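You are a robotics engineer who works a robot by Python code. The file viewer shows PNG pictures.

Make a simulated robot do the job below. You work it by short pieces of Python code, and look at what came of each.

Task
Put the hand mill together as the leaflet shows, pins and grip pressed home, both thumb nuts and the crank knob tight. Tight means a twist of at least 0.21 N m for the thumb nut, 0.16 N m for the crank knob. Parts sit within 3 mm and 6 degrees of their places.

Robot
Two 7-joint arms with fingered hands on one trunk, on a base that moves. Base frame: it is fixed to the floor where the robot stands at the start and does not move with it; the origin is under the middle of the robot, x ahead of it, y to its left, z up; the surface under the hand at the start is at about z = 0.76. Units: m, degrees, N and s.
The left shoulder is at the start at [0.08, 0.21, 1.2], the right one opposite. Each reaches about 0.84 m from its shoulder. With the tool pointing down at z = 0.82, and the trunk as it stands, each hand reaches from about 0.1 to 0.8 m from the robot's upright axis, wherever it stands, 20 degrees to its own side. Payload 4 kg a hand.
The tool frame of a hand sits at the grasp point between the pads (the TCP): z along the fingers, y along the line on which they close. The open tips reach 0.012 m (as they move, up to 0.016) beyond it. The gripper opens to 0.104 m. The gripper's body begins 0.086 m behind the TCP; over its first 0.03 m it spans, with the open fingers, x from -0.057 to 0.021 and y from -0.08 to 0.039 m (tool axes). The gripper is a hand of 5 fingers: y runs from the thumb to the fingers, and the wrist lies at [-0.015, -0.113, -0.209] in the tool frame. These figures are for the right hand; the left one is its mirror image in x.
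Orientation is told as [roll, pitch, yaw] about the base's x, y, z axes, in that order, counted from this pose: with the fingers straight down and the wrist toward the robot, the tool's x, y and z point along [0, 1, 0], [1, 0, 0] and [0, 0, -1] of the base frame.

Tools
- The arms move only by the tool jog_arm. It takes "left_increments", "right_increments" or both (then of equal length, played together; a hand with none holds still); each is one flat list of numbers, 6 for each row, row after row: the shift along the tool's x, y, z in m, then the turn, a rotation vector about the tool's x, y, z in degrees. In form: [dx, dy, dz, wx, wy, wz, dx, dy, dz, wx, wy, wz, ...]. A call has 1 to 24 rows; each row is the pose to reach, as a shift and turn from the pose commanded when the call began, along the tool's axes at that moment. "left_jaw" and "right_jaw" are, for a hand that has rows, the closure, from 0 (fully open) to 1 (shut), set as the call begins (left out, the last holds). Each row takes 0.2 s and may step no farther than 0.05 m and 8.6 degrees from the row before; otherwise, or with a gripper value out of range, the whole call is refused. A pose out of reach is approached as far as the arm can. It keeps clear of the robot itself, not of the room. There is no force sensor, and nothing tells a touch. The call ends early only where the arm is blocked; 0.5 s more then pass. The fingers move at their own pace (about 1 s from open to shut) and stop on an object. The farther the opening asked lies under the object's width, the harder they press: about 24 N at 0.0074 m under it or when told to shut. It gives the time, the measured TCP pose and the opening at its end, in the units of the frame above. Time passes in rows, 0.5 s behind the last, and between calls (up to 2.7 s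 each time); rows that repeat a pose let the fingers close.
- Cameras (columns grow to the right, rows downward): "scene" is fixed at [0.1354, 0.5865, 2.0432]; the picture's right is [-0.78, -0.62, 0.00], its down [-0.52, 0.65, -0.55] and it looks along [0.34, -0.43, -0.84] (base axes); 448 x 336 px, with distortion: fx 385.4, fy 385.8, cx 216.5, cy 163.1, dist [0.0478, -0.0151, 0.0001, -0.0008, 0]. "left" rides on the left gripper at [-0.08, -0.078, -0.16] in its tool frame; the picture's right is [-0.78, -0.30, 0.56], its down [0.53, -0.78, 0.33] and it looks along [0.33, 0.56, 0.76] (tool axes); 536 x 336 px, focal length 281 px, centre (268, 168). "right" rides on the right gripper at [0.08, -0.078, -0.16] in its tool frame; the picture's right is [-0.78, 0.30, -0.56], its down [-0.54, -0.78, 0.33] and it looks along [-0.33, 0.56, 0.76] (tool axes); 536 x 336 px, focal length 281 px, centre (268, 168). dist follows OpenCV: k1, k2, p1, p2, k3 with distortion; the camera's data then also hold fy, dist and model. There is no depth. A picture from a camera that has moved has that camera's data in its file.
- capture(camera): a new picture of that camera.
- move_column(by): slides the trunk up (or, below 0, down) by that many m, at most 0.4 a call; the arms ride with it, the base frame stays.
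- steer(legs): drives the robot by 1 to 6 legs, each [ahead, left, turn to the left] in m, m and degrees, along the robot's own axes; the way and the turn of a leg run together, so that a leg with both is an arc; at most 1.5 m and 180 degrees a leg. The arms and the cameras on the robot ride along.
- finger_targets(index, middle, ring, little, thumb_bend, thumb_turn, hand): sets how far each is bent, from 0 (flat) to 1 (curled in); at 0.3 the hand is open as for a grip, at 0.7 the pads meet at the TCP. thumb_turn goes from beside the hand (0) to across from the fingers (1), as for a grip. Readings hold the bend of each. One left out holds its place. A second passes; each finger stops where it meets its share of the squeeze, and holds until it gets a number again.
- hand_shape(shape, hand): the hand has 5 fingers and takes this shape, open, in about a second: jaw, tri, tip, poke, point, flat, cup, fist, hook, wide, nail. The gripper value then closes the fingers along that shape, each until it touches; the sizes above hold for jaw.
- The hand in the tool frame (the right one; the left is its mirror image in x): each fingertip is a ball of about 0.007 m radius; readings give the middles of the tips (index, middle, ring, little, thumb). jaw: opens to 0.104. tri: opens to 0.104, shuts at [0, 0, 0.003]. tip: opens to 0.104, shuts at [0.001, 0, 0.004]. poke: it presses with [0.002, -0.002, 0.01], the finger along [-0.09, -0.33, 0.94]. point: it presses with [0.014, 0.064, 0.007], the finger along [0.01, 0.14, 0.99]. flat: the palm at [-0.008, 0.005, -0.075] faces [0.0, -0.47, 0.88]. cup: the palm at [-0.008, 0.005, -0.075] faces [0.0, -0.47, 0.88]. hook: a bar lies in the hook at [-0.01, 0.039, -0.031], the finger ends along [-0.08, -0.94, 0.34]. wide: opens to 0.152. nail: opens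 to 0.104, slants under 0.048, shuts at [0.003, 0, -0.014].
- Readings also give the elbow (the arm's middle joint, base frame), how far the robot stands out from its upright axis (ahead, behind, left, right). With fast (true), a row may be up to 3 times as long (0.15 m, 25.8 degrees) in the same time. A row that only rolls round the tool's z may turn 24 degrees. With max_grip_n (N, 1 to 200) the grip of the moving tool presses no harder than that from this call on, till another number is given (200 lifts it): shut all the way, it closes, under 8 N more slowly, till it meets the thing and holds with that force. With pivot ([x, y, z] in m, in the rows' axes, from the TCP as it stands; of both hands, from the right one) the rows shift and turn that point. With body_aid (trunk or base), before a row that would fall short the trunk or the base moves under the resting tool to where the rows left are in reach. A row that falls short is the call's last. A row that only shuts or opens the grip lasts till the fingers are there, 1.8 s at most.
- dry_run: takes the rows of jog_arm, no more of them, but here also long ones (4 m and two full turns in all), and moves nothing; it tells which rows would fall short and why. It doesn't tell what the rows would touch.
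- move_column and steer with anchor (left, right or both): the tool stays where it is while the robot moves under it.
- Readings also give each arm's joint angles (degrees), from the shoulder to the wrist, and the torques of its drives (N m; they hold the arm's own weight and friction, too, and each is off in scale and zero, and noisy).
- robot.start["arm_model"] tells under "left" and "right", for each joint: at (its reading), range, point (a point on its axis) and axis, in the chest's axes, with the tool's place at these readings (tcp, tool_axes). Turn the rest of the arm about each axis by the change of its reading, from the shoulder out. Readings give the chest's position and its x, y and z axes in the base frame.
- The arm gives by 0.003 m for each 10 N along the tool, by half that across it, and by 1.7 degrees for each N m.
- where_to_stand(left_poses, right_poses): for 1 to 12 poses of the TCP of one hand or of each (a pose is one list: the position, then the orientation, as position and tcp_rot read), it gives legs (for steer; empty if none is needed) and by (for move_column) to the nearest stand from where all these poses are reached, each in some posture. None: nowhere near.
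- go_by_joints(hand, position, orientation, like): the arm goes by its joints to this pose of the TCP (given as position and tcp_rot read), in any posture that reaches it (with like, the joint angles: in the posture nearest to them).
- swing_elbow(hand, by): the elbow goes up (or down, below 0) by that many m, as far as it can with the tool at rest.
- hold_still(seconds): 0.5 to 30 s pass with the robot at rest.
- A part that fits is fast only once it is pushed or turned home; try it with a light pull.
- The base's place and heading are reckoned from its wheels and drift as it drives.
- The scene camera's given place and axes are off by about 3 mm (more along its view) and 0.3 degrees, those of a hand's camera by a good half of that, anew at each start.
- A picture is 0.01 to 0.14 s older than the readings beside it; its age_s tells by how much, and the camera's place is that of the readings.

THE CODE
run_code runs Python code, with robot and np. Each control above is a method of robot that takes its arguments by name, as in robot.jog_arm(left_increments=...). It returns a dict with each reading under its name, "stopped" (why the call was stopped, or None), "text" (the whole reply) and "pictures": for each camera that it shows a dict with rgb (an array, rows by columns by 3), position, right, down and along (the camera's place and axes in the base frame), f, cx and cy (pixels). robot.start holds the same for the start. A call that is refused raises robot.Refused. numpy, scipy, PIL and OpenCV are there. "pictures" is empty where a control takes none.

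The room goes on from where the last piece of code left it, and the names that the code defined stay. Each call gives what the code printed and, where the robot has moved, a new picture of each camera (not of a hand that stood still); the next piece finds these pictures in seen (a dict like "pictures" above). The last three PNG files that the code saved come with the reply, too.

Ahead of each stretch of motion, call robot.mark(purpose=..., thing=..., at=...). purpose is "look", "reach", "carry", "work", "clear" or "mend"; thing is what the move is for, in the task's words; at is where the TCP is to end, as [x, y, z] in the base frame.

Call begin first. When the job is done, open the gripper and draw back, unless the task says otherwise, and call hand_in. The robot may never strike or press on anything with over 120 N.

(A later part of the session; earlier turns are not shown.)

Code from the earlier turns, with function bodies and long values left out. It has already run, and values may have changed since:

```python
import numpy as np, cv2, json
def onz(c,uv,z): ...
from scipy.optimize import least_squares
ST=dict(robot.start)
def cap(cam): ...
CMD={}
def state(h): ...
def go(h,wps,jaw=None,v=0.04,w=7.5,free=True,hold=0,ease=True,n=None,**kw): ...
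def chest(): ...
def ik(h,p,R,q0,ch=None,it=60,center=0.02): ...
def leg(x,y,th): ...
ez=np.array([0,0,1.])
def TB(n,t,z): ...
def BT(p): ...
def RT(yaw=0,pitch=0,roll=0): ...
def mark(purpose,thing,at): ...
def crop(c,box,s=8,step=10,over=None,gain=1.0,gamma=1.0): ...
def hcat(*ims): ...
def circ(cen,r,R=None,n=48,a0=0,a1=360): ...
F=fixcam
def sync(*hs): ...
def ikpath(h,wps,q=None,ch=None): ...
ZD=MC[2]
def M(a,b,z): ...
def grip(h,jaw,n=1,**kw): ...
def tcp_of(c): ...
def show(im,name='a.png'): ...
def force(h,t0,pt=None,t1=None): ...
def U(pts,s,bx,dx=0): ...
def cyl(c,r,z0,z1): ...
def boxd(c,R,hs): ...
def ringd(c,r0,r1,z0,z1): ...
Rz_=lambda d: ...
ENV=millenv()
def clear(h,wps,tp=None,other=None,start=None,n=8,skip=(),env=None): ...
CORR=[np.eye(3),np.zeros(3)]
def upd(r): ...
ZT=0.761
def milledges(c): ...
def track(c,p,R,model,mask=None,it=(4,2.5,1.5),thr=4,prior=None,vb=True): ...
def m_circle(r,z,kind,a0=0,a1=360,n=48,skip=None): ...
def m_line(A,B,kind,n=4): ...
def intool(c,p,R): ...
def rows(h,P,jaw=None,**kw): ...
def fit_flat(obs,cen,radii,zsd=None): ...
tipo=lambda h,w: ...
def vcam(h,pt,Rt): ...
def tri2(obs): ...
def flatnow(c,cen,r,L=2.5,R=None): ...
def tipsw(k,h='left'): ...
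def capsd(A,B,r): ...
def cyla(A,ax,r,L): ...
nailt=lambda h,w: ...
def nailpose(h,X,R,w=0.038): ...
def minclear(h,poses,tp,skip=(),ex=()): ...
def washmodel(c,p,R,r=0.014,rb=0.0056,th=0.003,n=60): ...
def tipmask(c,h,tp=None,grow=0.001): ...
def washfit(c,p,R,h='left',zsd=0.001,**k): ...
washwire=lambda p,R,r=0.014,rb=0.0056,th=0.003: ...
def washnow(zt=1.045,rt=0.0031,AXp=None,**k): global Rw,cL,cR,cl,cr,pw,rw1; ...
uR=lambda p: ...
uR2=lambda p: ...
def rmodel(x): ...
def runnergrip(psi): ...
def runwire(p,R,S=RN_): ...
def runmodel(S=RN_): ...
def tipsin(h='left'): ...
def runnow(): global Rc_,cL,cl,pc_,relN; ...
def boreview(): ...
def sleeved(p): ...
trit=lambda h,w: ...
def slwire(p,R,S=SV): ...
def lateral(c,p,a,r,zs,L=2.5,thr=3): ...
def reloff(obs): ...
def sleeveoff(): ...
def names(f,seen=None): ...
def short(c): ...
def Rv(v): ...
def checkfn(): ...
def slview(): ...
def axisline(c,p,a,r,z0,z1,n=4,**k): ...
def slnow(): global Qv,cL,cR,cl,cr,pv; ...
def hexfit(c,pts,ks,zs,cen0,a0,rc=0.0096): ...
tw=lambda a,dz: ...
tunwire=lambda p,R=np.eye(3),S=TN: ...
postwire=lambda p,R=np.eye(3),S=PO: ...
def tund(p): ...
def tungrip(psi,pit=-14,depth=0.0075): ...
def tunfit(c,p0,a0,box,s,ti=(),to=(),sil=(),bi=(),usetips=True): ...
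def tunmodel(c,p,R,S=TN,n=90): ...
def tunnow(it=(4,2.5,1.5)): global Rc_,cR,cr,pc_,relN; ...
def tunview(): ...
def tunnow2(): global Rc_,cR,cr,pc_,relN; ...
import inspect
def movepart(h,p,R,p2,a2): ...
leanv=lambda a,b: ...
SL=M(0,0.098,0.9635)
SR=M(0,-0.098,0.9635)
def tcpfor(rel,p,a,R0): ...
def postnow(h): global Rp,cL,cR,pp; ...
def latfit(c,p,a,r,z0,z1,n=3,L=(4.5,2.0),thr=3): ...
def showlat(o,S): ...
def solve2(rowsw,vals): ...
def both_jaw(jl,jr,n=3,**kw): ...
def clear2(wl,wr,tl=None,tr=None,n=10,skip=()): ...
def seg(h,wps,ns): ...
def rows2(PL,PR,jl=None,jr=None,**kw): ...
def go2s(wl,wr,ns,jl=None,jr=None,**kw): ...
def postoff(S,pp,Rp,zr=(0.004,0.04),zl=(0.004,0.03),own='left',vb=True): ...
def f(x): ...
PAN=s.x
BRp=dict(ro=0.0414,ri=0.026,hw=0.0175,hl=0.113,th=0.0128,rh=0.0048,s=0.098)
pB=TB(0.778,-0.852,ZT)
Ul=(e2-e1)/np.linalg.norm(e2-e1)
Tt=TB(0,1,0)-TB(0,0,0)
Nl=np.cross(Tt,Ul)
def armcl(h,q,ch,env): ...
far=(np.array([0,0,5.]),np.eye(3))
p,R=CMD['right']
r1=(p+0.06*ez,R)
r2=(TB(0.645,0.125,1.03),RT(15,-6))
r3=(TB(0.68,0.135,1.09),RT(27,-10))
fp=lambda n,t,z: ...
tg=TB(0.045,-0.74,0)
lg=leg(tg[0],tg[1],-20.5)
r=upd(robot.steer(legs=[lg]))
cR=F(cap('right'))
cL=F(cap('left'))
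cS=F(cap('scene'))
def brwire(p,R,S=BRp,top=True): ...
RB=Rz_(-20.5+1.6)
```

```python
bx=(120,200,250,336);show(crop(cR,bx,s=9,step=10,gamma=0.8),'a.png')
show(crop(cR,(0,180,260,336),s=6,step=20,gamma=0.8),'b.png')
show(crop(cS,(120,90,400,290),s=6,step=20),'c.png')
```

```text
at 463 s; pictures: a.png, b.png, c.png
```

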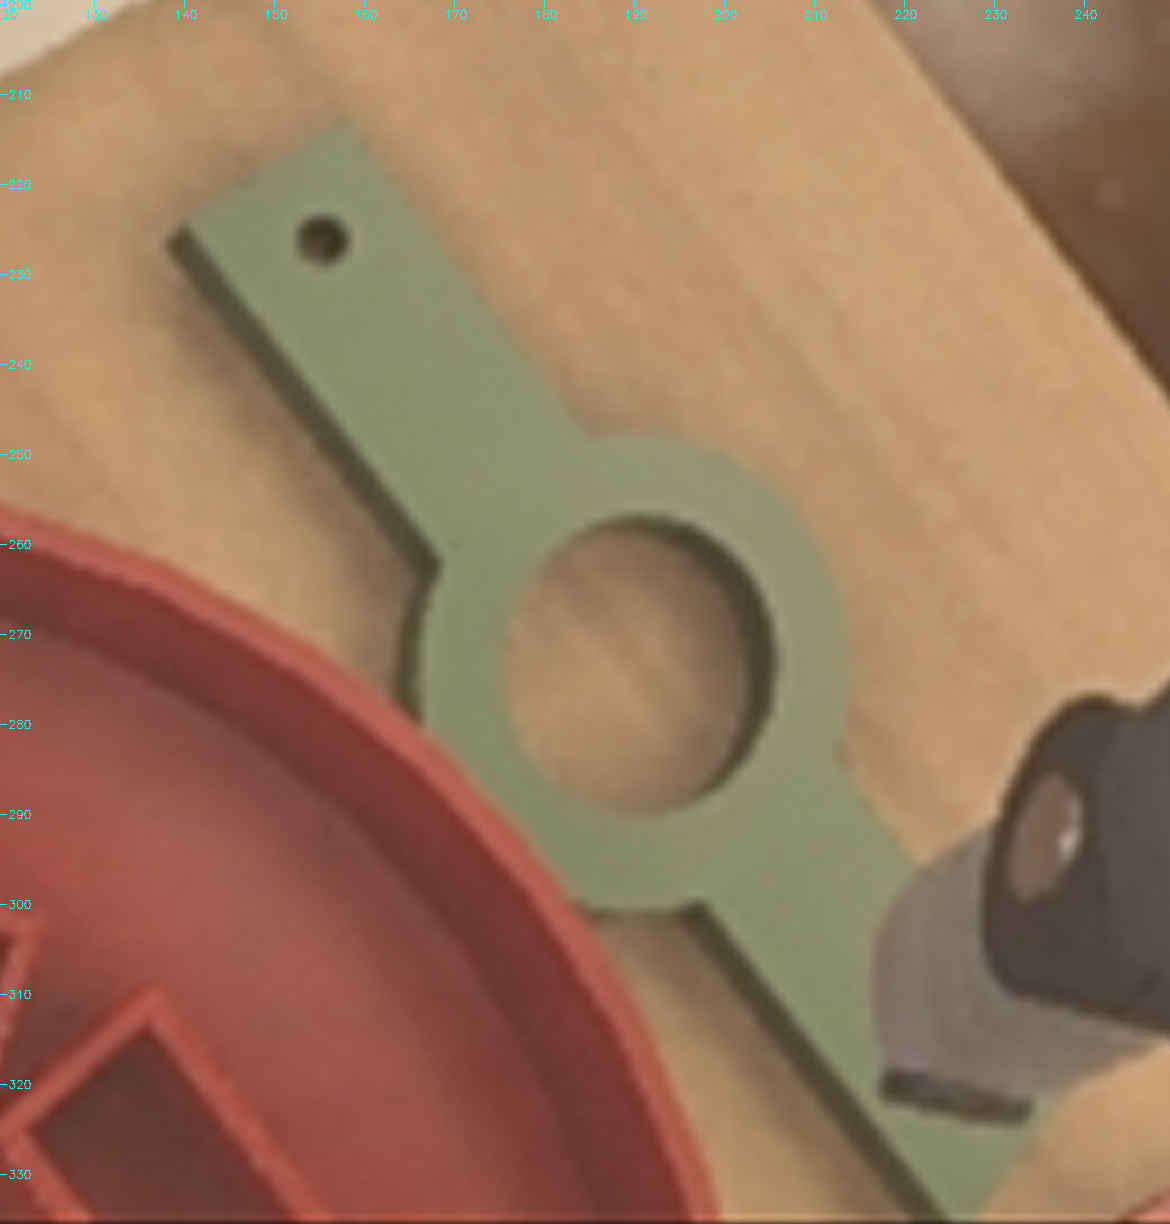

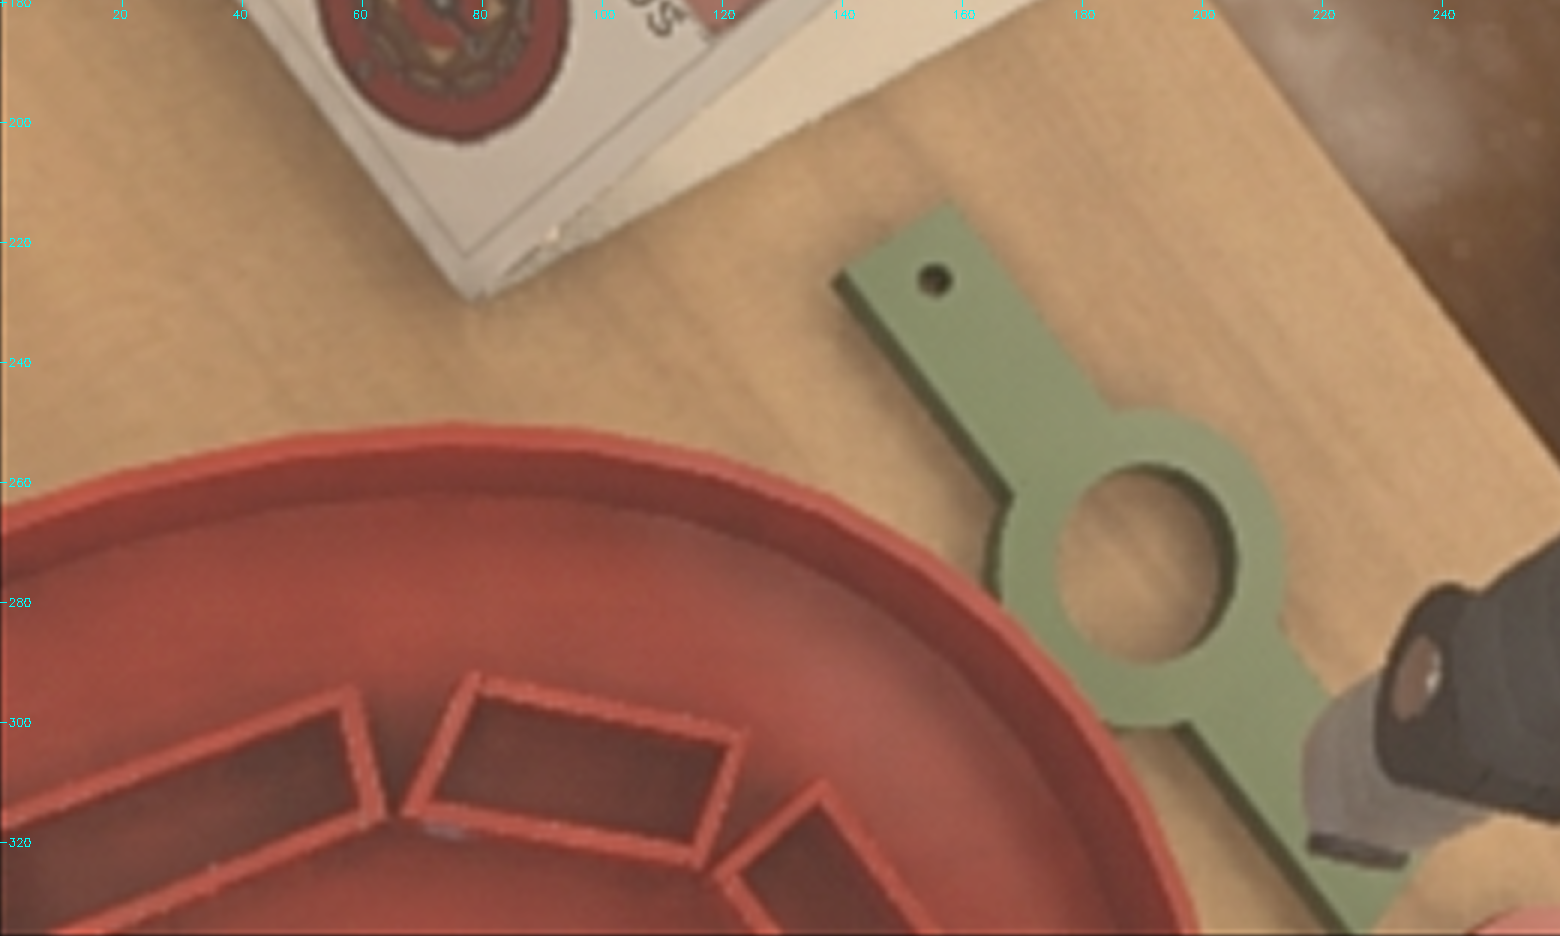

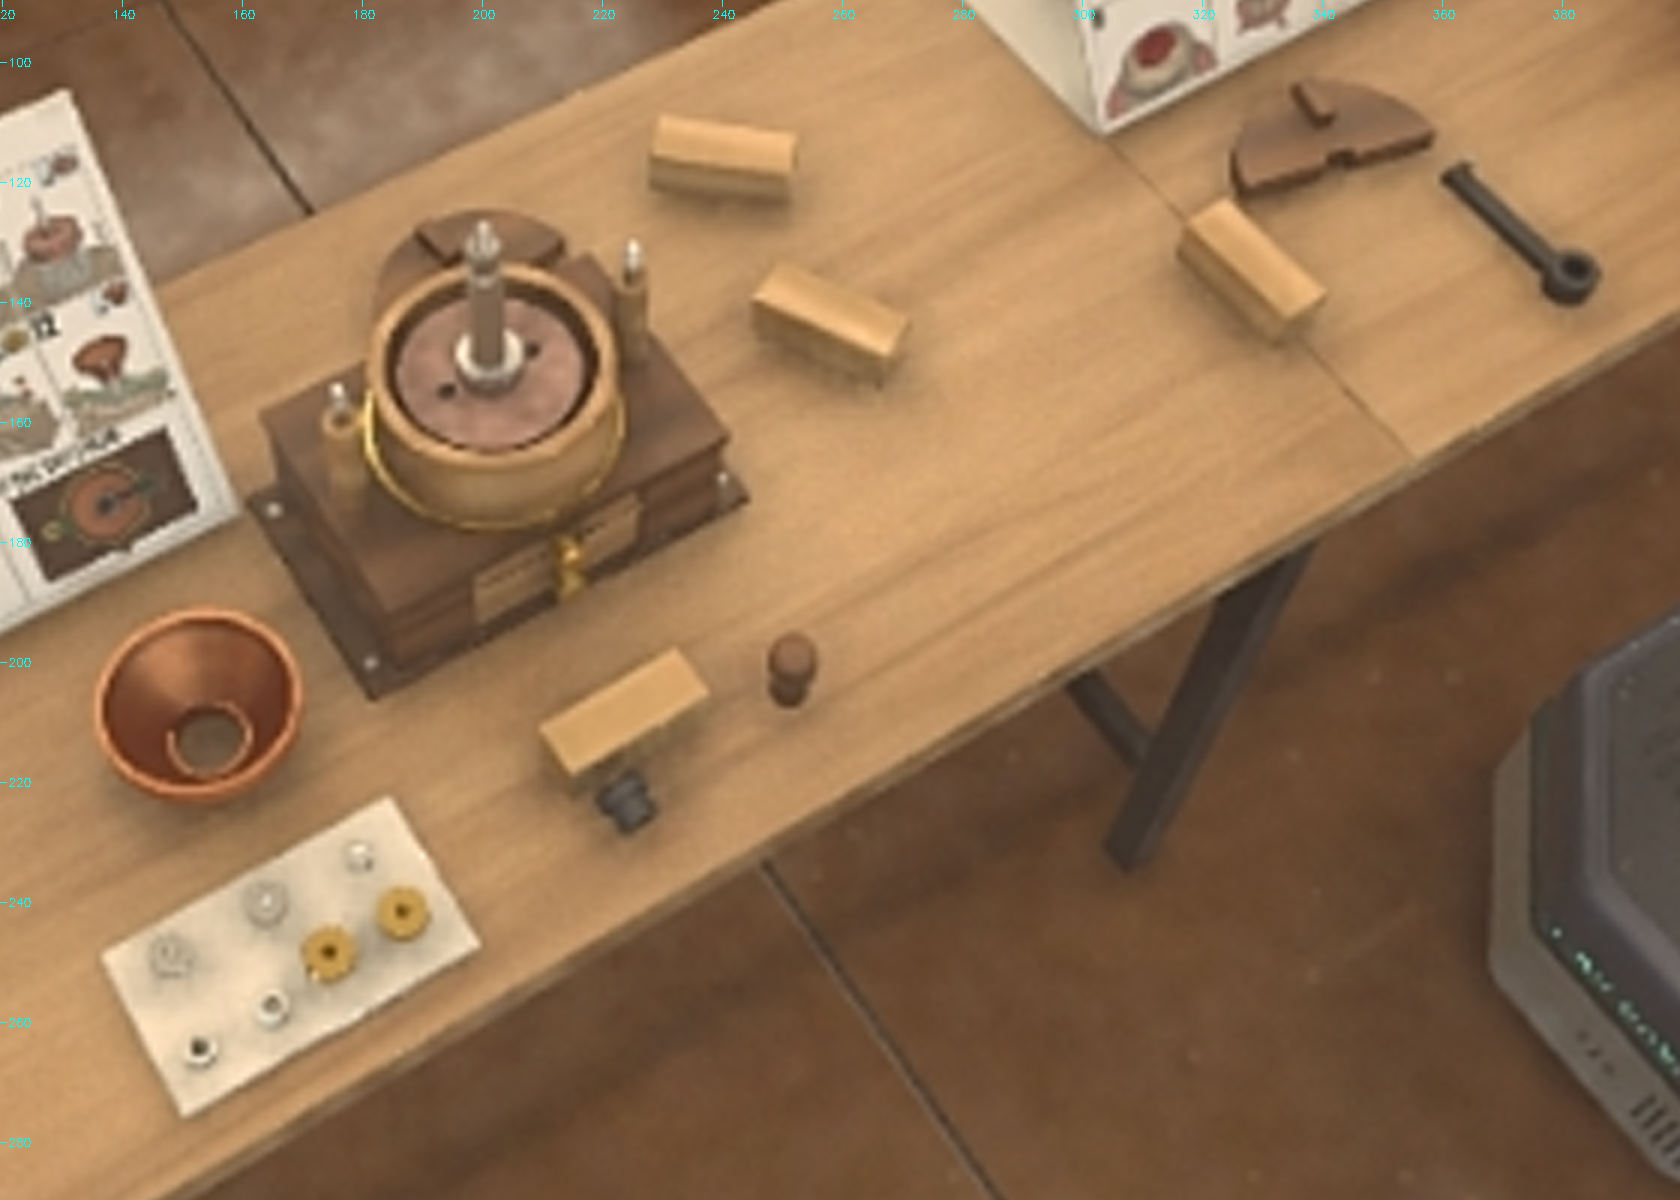

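```python
zb=ZT+0.0128
pts=dict(inn=[(503,668),(520,590),(570,533),(640,513),(715,538),(765,600),(778,665),(762,740),(710,798),(640,817),(565,795),(520,740)],out=[(640,431),(720,448),(790,497),(835,575),(848,660),(420,690),(424,620),(600,908),(650,912)],near=[(195,230),(310,388),(435,558),(712,908),(830,1062),(950,1212)],far=[(355,128),(470,285),(580,425),(850,775),(910,850)],endL=[(205,213),(335,122)],endR=[(975,1210),(1040,1115)],hole=[(323,240)])
G={k:np.array([BT(onz(cR,uv,zb))[:2] for uv in U(v,9,bx)]) for k,v in pts.items()}
def f(x):
    c=x[:2];a=np.radians(x[2]);X=lambda k:(G[k]-c)@np.array([[np.cos(a),-np.sin(a)],[np.sin(a),np.cos(a)]])
    return np.r_[np.linalg.norm(X('inn'),axis=1)-x[3],np.linalg.norm(X('out'),axis=1)-x[4],X('near')[:,0]+x[5],X('far')[:,0]-x[5],X('endL')[:,1]-x[6],X('endR')[:,1]+x[6],X('hole')[0]-[0,x[7]]]*1000
s=least_squares(f,[0.78,-0.85,1,0.026,0.041,0.0175,0.113,0.098]);print(s.x.round(4),s.fun.round(1))
bx2=(0,180,260,336);rp=U([(0,502),(150,462),(300,433),(460,421),(620,433),(780,472),(900,527),(1000,603),(1100,720),(1160,825),(1200,925)],6,bx2)
cLl=cL
for z in (0.86,0.867,0.874):
    P=np.array([BT(onz(cR,uv,z))[:2] for uv in rp]);s2=least_squares(lambda x:np.linalg.norm(P-x[:2],axis=1)-x[2],[0.56,-0.86,0.145]);print(z,s2.x.round(4),'far edge',(s2.x[0]+s2.x[2]).round(4))
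print('leaf foot',BT(onz(cR,U([(470,302)],6,bx2)[0],ZT)),BT(onz(cL,(425,156),ZT)),'top',BT(tri2([(cR,(236.5,96.5)),(cL,(318.5,13.5))])))
```

```text
[ 0.7824 -0.8593  1.7217  0.0268  0.042   0.0177  0.1134  0.0972] [-0.1  0.1  0.1 -0.3 -0.5 -0.3 -0.1  0.4  0.4  0.   0.3 -0.1 -0.1  0.2
  0.7  0.2 -0.6 -0.5 -0.4 -0.   0.4  0.8 -0.2 -1.  -0.  -0.1  0.4  0.4
 -0.5 -0.2 -0.1  0.2 -0.2  1.   0.   0.8  0.3  0. ]
0.86 [ 0.5655 -0.8639  0.1474] far edge 0.7129
0.867 [ 0.5655 -0.8628  0.1447] far edge 0.7101
0.874 [ 0.5654 -0.8616  0.1419] far edge 0.7073
Traceback (most recent call last):
  File "code299", line 12, in <module>
    print('leaf foot',BT(onz(cR,U([(470,302)],6,bx2)[0],ZT)),BT(onz(cL,(425,156),ZT)),'top',BT(tri2([(cR,(236.5,96.5)),(cL,(318.5,13.5))])))
                                                                                            ~~^^^^^^^^^^^^^^^^^^^^^^^^^^^^^^^^^^^^^^^^^^^^^
ValueError: setting an array element with a sequence. The requested array has an inhomogeneous shape after 1 dimensions. The detected shape was (2,) + inhomogeneous part.
at 463 s; pictures: none, as the robot has not moved
```

```python
BRp.update(ro=0.0418,ri=0.0266,hw=0.0177,hl=0.1134)
pB=TB(0.7824,-0.8593,ZT);RB=Rz_(-20.5+1.72);PAN=np.array([0.5655,-0.8628,0.867,0.1447])
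print(BT(onz(cR,U([(470,302)],6,bx2)[0],ZT)),BT(tri2([(cR,(236.5,96.5)),(cL,(318.5,13.5))])[0]))
e1=TB(0.689,-0.707,ZT);e2=TB(0.84,-0.707,1.025)
ENV2=dict(pan=ringd(TB(*PAN[:2],0),0.0,PAN[3]+0.002,0.825,PAN[2]),pspindle=cyl(TB(*PAN[:2],0),0.008,0.85,1.0),leaf2=boxd((e1+e2)/2+0.215*Tt,np.c_[Nl,Tt,Ul],np.array([0.003,0.215,0.153])),rdisc=cyl(TB(0.785,-1.035,0),0.05,ZT,0.79))
cp,cRm=chest();print(BT(cp));q=np.array(ST['right_joint angles'])
YB=30
for dz,z,n_ in [(0,1.06,0.75),(0,1.0,0.782),(-0.10,0.90,0.782),(-0.10,0.85,0.7824),(-0.10,0.80,0.7824),(-0.10,0.7745,0.7824)]:
    ch=(cp+dz*ez,cRm);g=(TB(n_,-0.8593,z),RT(YB,2));q,ep,ea,P_=ik('right',*g,q,ch=ch,it=120);cl,el=armcl('right',q,ch,ENV2)
    print(dz,z,q.round(),round(ep,1),BT(el).round(2),{k:int(v*1000) for k,v in cl.items() if v<0.08})
g=(pB+0.0135*ez,RT(YB,2));clear('right',[g],start=(g[0]+0.15*ez,g[1]),tp=trit('right',0.098),other=far,env=ENV2,n=20)
print(np.array(ST['right_fingertips']))
```

```text
[ 0.6909 -0.705   0.761 ] [ 0.8427 -0.7014  1.0211]
[ 0.0564 -0.7335  1.211 ]
0 1.06 [ 20.  87. -66.  47.  75. -70.  -6.] 0.0 [ 0.41 -1.06  1.19] {}
0 1.0 [ 14.  82. -63.  34.  72. -64. -15.] 0.0 [ 0.42 -1.03  1.16] {}
-0.1 0.9 [ 13.  82. -61.  34.  69. -65. -15.] 0.0 [ 0.42 -1.03  1.06] {}
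-0.1 0.85 [ 13.  77. -60.  32.  67. -60. -17.] 0.0 [ 0.41 -1.02  1.03] {'pspindle': 62}
-0.1 0.8 [ 11.  72. -59.  28.  66. -55. -20.] 0.0 [ 0.41 -1.01  1.01] {'pspindle': 45}
-0.1 0.7745 [ 10.  70. -57.  25.  65. -52. -23.] 0.0 [ 0.41 -1.    1.  ] {'pan': 75, 'pspindle': 41}
right {'pan': (15, np.float64(0.55), 49)}
[[ 0.008   0.0504  0.0049]
 [-0.0094  0.0566  0.0044]
 [-0.0249 -0.0072 -0.0559]
 [-0.0351 -0.0076 -0.0618]
 [-0.0006 -0.0568  0.0026]]
at 463 s; pictures: none, as the robot has not moved
```

```python
RGB_=RT(YB,2)
mark('reach','bridge',pB+0.0135*ez)
r=go('right',[(TB(0.765,-0.853,1.04),RT(YB,-1),0.03),(pB+0.225*ez,RGB_,0.03)])
r=upd(robot.move_column(by=-0.10));sync();print(r['stopped'],ST['t'],BT(CMD['right'][0]),BT(np.array(ST['right_elbow'])),ST['right_joint angles'],ST['chest position'])
cR=F(cap('right'));print(np.array(ST['right_fingertips']))
show(crop(cR,(60,100,360,336),s=5,step=20,gamma=0.8,over=brwire(pB,RB)+[circ(TB(*PAN[:3]),PAN[3])]),'a.png')
```

```text
right T [ 0.7814 -0.8594  0.9861] w 0.0979 err mm [-1.  -0.1  0.1] deg [ 0.1 -0.2  0.3] t 465.2
None 467.0 [ 0.7811 -0.8585  0.8877] [ 0.4164 -1.0393  1.0726] [15.9, 83.5, -73.0, 35.8, 80.0, -59.9, -13.1] [-0.2046, -0.7072, 1.1127]
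pic 289 right
[[ 0.008   0.0504  0.0049]
 [-0.0094  0.0566  0.0044]
 [-0.0249 -0.0072 -0.0559]
 [-0.0351 -0.0076 -0.0618]
 [-0.0006 -0.0568  0.0026]]
at 467 s; pictures: scene, right, left, a.png
```

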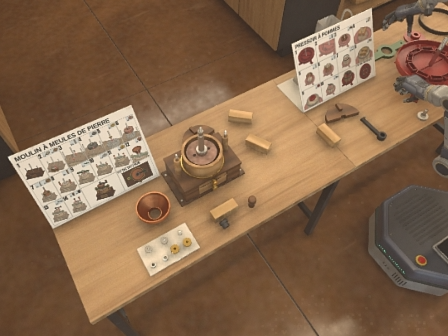

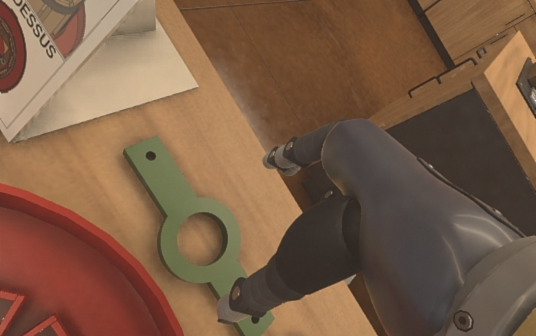

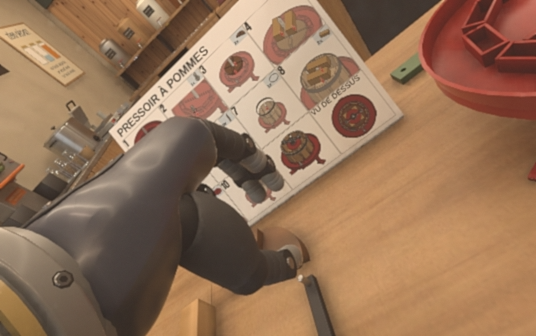

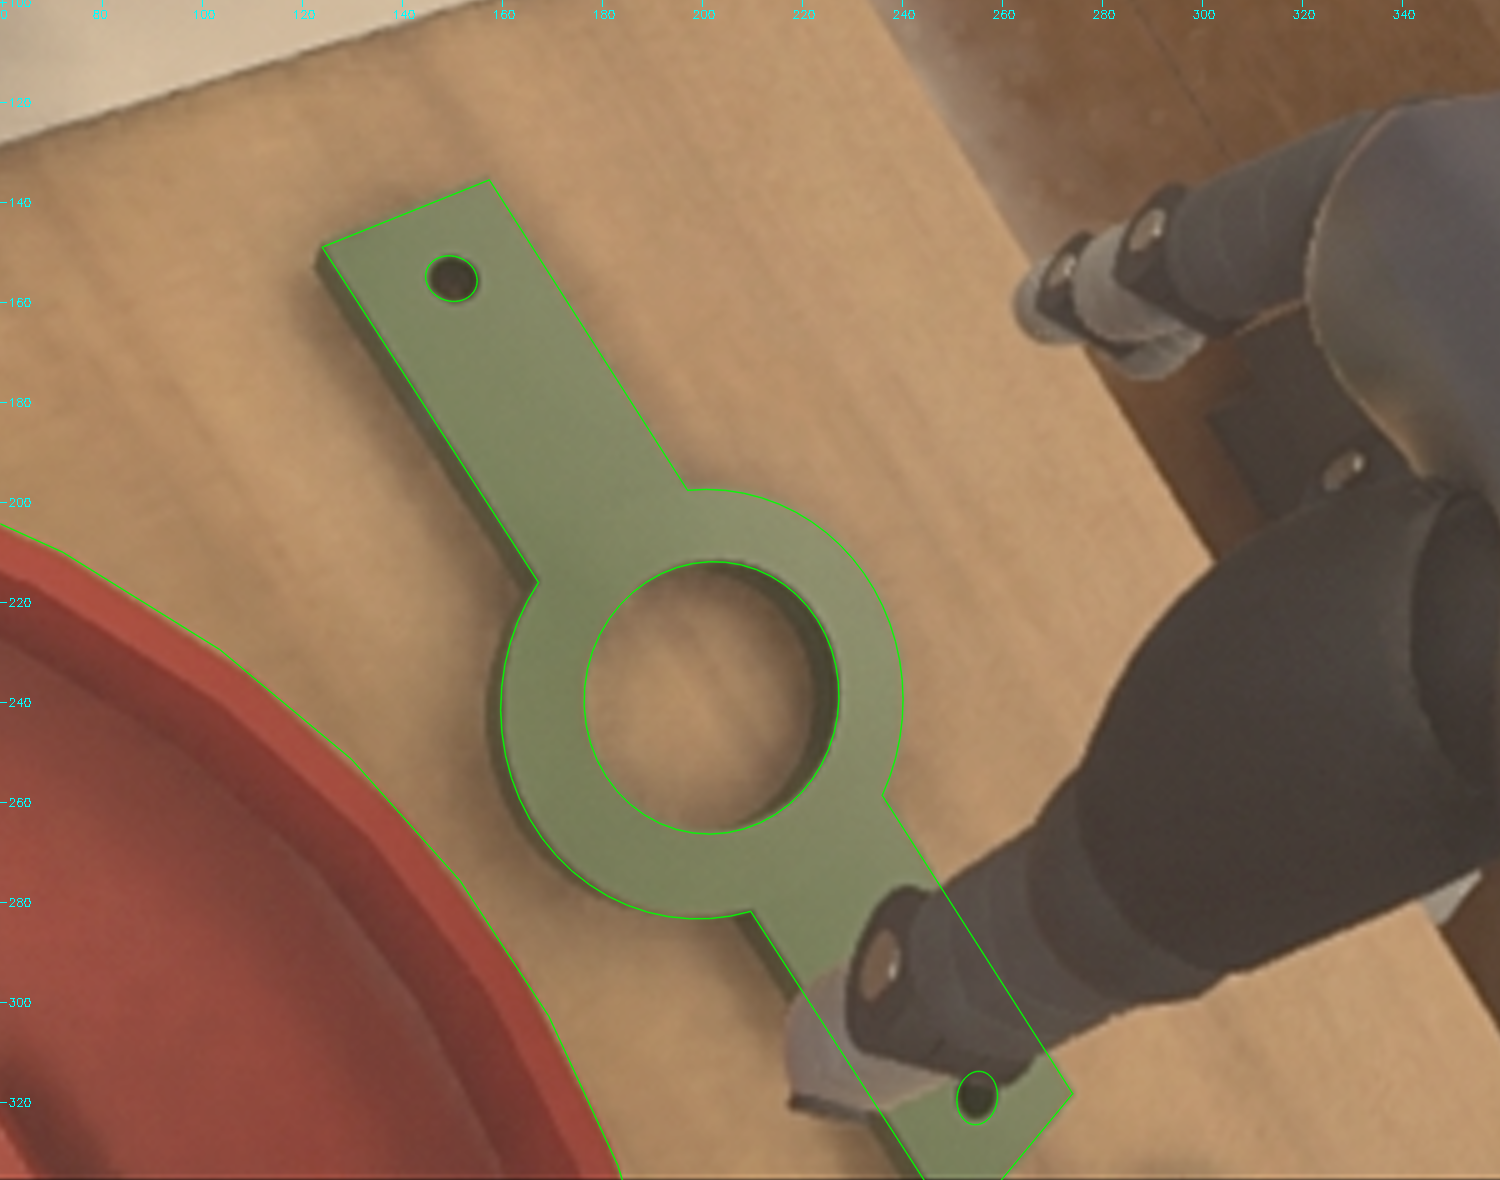

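```python
def brmodel(S=BRp):
    z=S['th'];y0=np.sqrt(S['ro']**2-S['hw']**2);m=[]
    m+=m_circle(S['ri'],z,'step',n=40);m+=m_circle(S['ro'],z,'step',-58,58,n=14);m+=m_circle(S['ro'],z,'step',122,238,n=14)
    for sy in (1,-1):
        for sx in (1,-1): m+=m_line(np.array([sx*S['hw'],sy*(y0+0.004),z]),np.array([sx*S['hw'],sy*(S['hl']-0.003),z]),'step',n=12)
        m+=m_line(np.array([-S['hw']+0.003,sy*S['hl'],z]),np.array([S['hw']-0.003,sy*S['hl'],z]),'step',n=6)
    return m
print(brmodel()[0])
pb,Rb=track(cR,pB,RB,brmodel(),mask=tipmask(cR,'right',grow=0.004),it=(2,1.5,1))
RGB_=RT(YB,0);g=(pB+0.0125*ez,RGB_)
r=go('right',[(g[0]+0.03*ez,RGB_,0.02),(g[0]+0.004*ez,RGB_,0.008)],jaw=0.0,hold=0)
T0=ST['right_joint torques'];cR=F(cap('right'));print(np.array(ST['right_fingertips']),BT(np.array(ST['right_elbow'])))
pt,Rt=tcp_of(cR);tp=pt+np.array(ST['right_fingertips'])[[0,1,4]]@Rt.T;print('r',np.linalg.norm((tp-pB)[:,:2],axis=1).round(4),'z',(tp[:,2]-ZT).round(4))
show(crop(cR,(120,60,400,336),s=4.5,step=20,gamma=0.8,over=brwire(pB,RB)+[x for x in tp]),'a.png')
```

```text
(array([0.0266, 0.    , 0.0128]), array([-0.,  1.,  0.]), 'step')
n 104 med 0.13 sd [0.2  0.1  0.44 0.27 0.4  0.12] | T [ 0.7823 -0.8588  0.7621] lean [ 0.8 -0.5] heading 2.0
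right T [ 0.7821 -0.8609  0.775 ] w 0.0985 err mm [-0.3 -1.6 -2.5] deg [-0.   0.2 -0.1] t 469.2
pic 290 right
[[ 0.0094  0.0578  0.004 ]
 [-0.0096  0.0588  0.0039]
 [-0.0249 -0.0072 -0.0559]
 [-0.0351 -0.0076 -0.0618]
 [-0.0002 -0.0605  0.0022]] [ 0.4077 -1.0275  1.0137]
r [0.0578 0.0592 0.0611] z [0.0106 0.0107 0.0128]
at 469 s; pictures: scene, right, a.png
```

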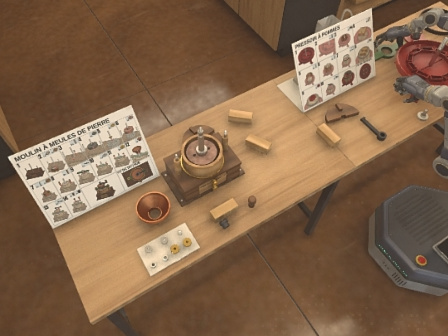

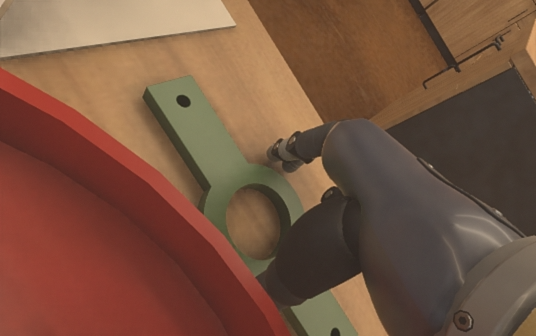

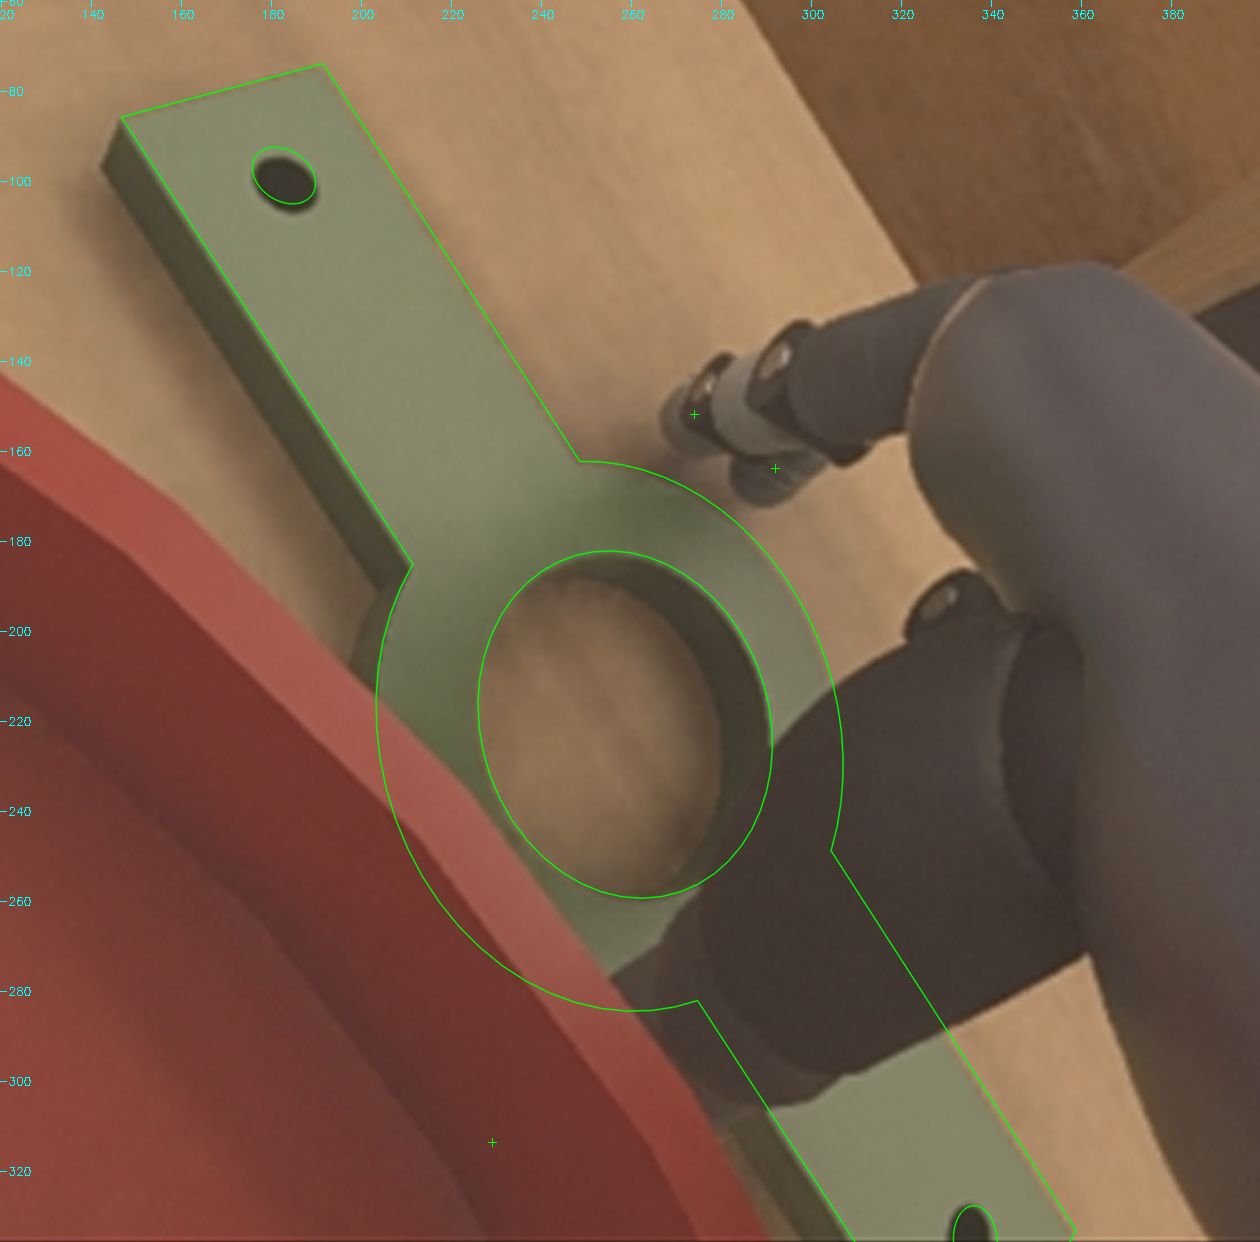

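```python
p,R=CMD['right'];Tn=TB(1,0,0)-TB(0,0,0)
r=go('right',[(p-0.0032*ez+0.001*Tt+0.0005*Tn,R,0.002)]);print(force('right',T0))
r=grip('right',1.0,3,max_grip_n=20);print(force('right',T0))
cR=F(cap('right'));pt,Rt=tcp_of(cR);tp=pt+np.array(ST['right_fingertips'])[[0,1,4]]@Rt.T;print('r',np.linalg.norm((tp-pB)[:,:2],axis=1).round(4),'z',(tp[:,2]-ZT).round(4))
show(crop(cR,(120,60,400,336),s=4.5,step=20,gamma=0.8,over=brwire(pB,RB)+[x for x in tp]),'a.png')
```

```text
right T [ 0.7823 -0.8594  0.7723] w 0.0985 err mm [-0.3 -0.3 -0.7] deg [ 0.1  0.1 -0.1] t 469.8
(array([-0.4,  0.6,  0.2]), array([-0.5,  0.2,  0.1, -0.3,  0.1, -0. , -0.2]))
right grip w 0.0792 bend [0.41, 0.41, 0.98, 0.99, 0.39, 0.98] err [-0.4 -0.7 -0.5] t 471.7
[[ 0.0094  0.0452  0.0035]
 [-0.0097  0.0452  0.0041]
 [-0.0256 -0.0072 -0.0598]
 [-0.0364 -0.008  -0.0661]
 [ 0.0012 -0.0466  0.0042]]
(array([-0.5, -0.1,  1.6]), array([ 0.9, -0.4,  0.1,  0.1,  0.1,  0. ,  0. ]))
pic 291 right
r [0.0456 0.0456 0.0472] z [0.0074 0.0067 0.0073]
at 472 s; pictures: scene, right, a.png
```

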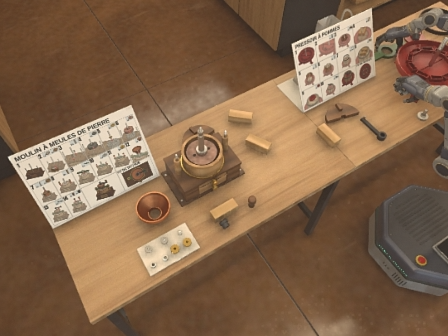

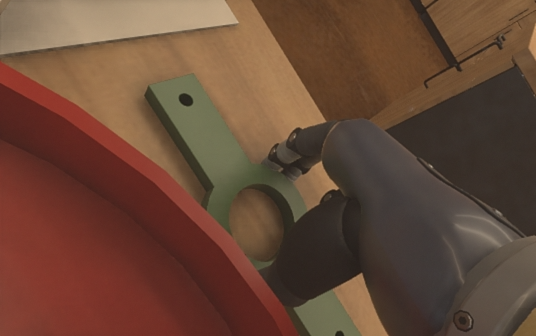

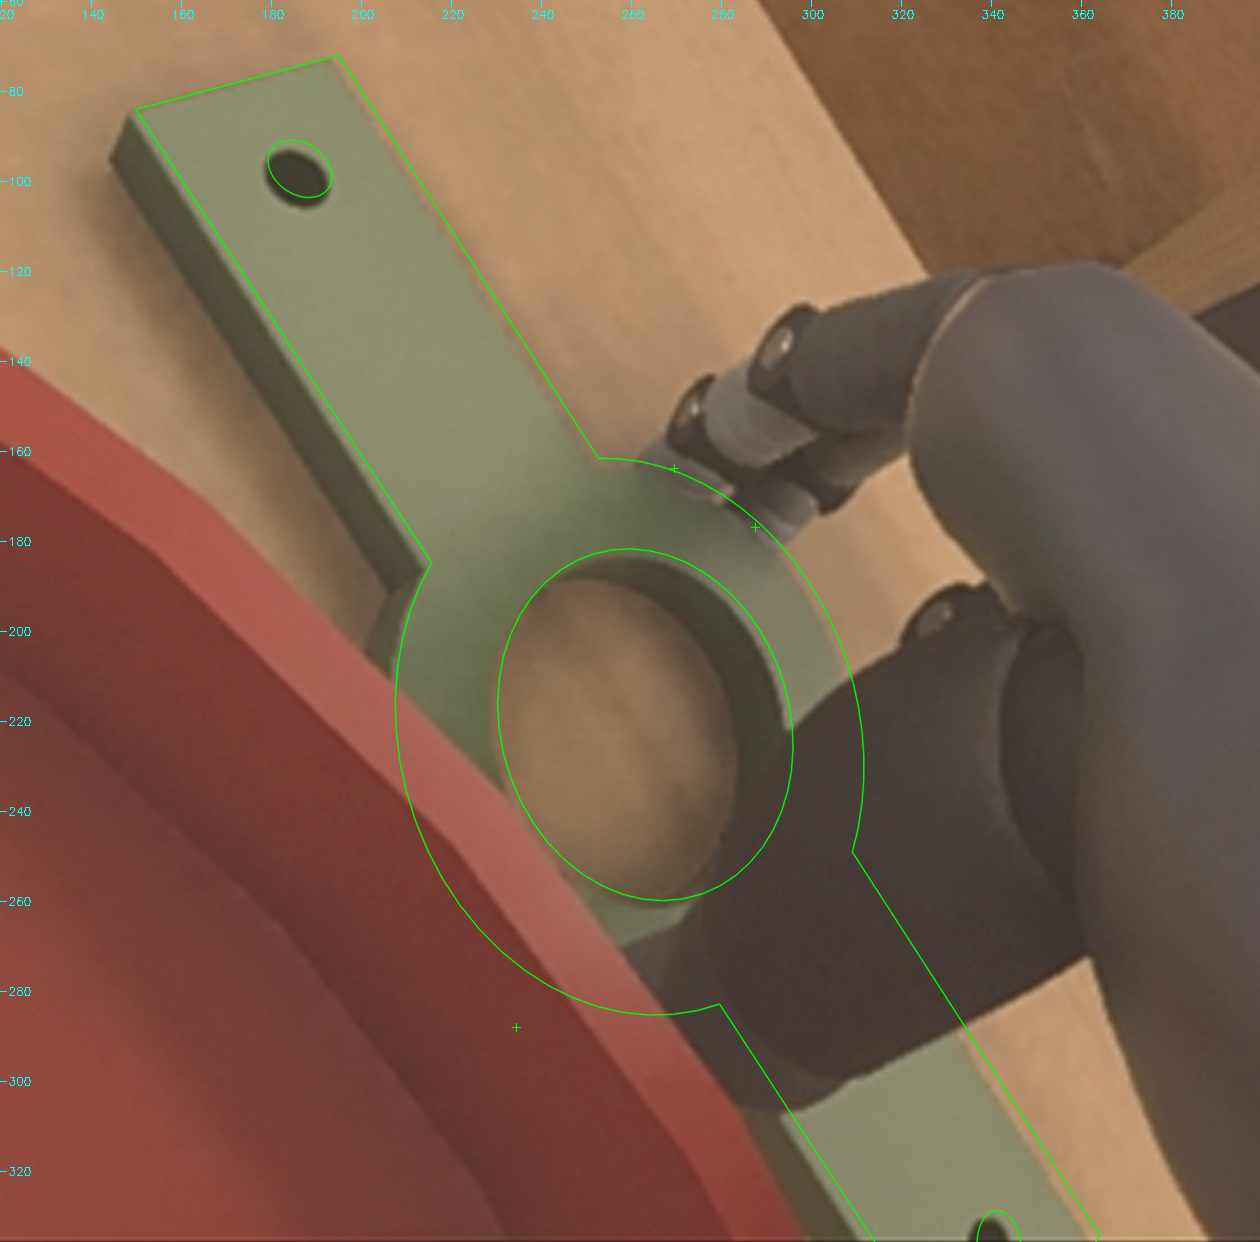

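```python
relB=intool(cR,pB-0.0006*Tn-0.0003*Tt,RB);p,R=CMD['right']
mark('carry','bridge',M(0,0,0.98))
r=go('right',[(p+0.008*ez,R,0.004),(p+0.035*ez,R,0.012)]);print(force('right',T0))
cR=F(cap('right'));pt,Rt=tcp_of(cR);pb,Rb=pt+Rt@relB[0],Rt@relB[1];print(np.array(ST['right_fingertips']))
show(crop(cR,(120,60,400,336),s=4.5,step=20,gamma=0.8,over=brwire(pb,Rb)),'a.png')
```

```text
right T [ 0.7818 -0.8595  0.8086] w 0.0786 err mm [-0.7 -0.3  0.8] deg [ 0.   0.1 -0.1] t 473.3
(array([-0.6, -0.1,  3.8]), array([ 0.5, -0.2,  0.1, -0.1,  0.1,  0. ,  0. ]))
pic 292 right
[[ 0.0096  0.0434  0.0046]
 [-0.0089  0.0444  0.0034]
 [-0.0255 -0.005  -0.0661]
 [-0.0368 -0.0049 -0.0706]
 [ 0.0005 -0.0453  0.0021]]
at 473 s; pictures: scene, right, a.png
```

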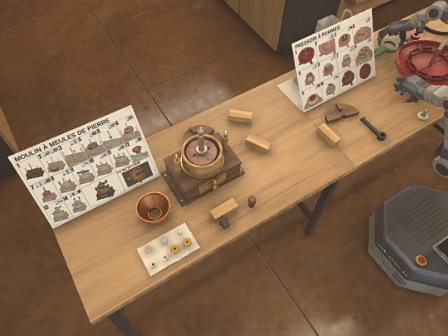

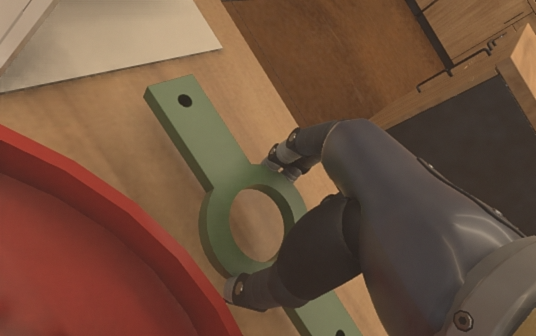

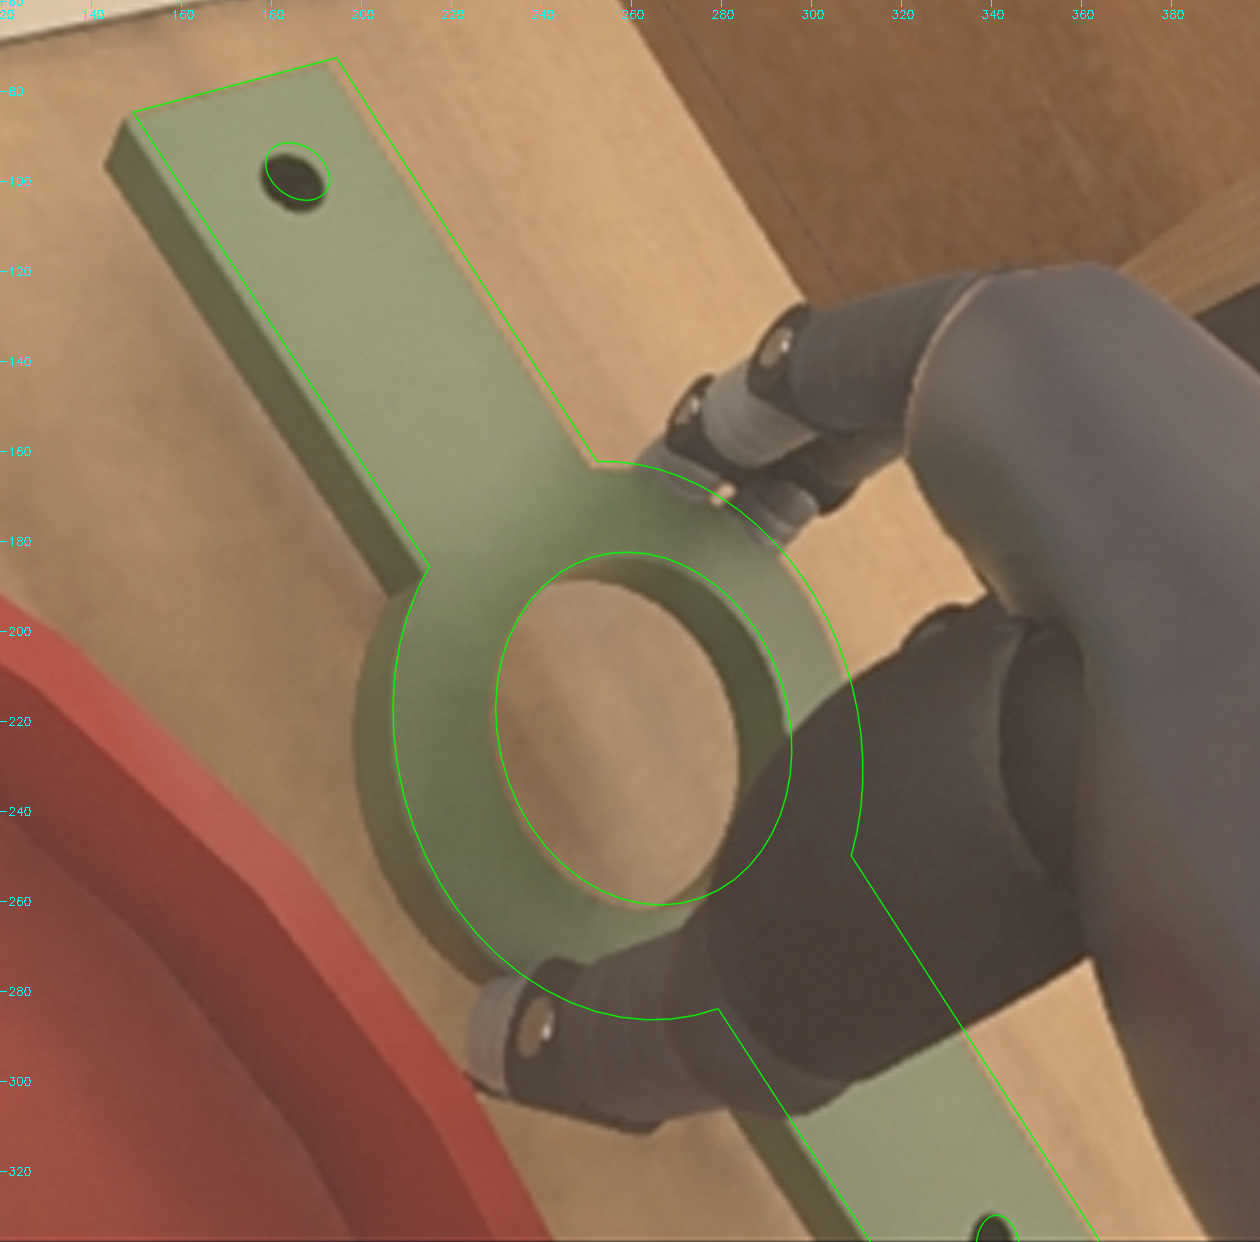

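```python
pb,Rb=track(cR,pb,Rb,brmodel(),mask=tipmask(cR,'right',grow=0.004),it=(3,1.5,1));relB=intool(cR,pb,Rb);print(relB[0])
p,R=CMD['right']
r=go('right',[(TB(0.775,-0.858,0.92),R,0.025),(TB(0.74,-0.845,0.965),R,0.025),(TB(0.665,-0.81,0.99),R,0.025)]) if 0 else None
wps=[(TB(0.778,-0.858,0.91),R),(TB(0.75,-0.85,0.975),R),(TB(0.70,-0.83,0.99),R)]
clear('right',wps,other=far,env=ENV2);cp,cRm=chest();q=np.array(ST['right_joint angles'])
for w in wps:
    q,ep,ea,P_=ik('right',*w,q,ch=(cp,cRm),it=120);cl,el=armcl('right',q,(cp,cRm),ENV2);print(q.round(),round(ep,1),{k:int(v*1000) for k,v in cl.items() if v<0.08})
    W=np.vstack(brwire(w[0]+w[1]@relB[0],w[1]@relB[1],top=False));print({k:int(f(W).min()*1000) for k,f in ENV2.items()})
```

```text
n 76 med 0.11 sd [0.25 0.08 0.34 0.14 0.26 0.12] | T [ 0.7812 -0.8601  0.7969] lean [ 0.4 -0.7] heading 2.5
[-0.0001 -0.0011  0.0117]
right {'pan': (16, np.float64(0.38), 49)}
[ 17.  83. -66.  39.  74. -63. -12.] 0.0 {}
{'pan': 39, 'pspindle': 161, 'leaf2': 40, 'rdisc': 107}
[ 20.  87. -63.  49.  72. -71.  -4.] 0.0 {}
{'pan': 96, 'pspindle': 134, 'leaf2': 45, 'rdisc': 173}
[ 25.  87. -65.  65.  71. -75.   7.] 0.0 {}
{'pan': 109, 'pspindle': 87, 'leaf2': 86, 'rdisc': 196}
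at 473 s; pictures: none, as the robot has not moved
```

```python
r=go('right',[w+(0.022,) for w in wps])
r=upd(robot.move_column(by=0.10));sync();print(BT(CMD['right'][0]))
tg=TB(0.04,0.235,0);lg=leg(tg[0],tg[1],-20.5);print(lg)
r=upd(robot.steer(legs=[lg]));sync();print(r['stopped'],BT(np.array([*ST['robot x, y, heading'][:2],0])),ST['robot x, y, heading'][2],ST['t'])
print(BT(CMD['right'][0]),BT(CMD['left'][0]),np.array(ST['right_fingertips']))
cR=F(cap('right'));cL=F(cap('left'));cS=F(cap('scene'))
pt,Rt=tcp_of(cR);pb,Rb=pt+Rt@relB[0],Rt@relB[1]
MW=lambda:[(circ(SL,0.004),(255,0,0)),(circ(SR,0.004),(255,0,0)),(circ(M(0,0,1.045),0.0037),(255,0,0)),(circ(M(0,0,ZD+0.064),0.0635),(255,0,0)),(circ(M(0,0.098,ZD+0.078),0.0119),(255,0,0)),(circ(M(0,-0.098,ZD+0.078),0.0119),(255,0,0))]
show(crop(cR,(0,60,400,336),s=4,step=20,gamma=0.8,over=brwire(pb,Rb)+MW()),'a.png');show(crop(cL,(300,0,536,280),s=5,step=20,gamma=0.8,over=MW()),'b.png')
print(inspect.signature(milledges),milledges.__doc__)
```

```text
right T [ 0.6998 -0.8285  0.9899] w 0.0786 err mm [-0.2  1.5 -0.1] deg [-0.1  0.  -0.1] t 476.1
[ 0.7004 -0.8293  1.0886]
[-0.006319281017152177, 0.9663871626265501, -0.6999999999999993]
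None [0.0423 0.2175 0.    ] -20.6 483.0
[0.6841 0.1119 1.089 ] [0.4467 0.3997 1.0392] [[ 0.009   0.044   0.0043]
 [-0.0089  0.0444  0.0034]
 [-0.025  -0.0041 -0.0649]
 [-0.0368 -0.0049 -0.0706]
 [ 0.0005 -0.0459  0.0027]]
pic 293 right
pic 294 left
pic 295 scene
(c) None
at 483 s; pictures: scene, right, left, a.png, b.png
```

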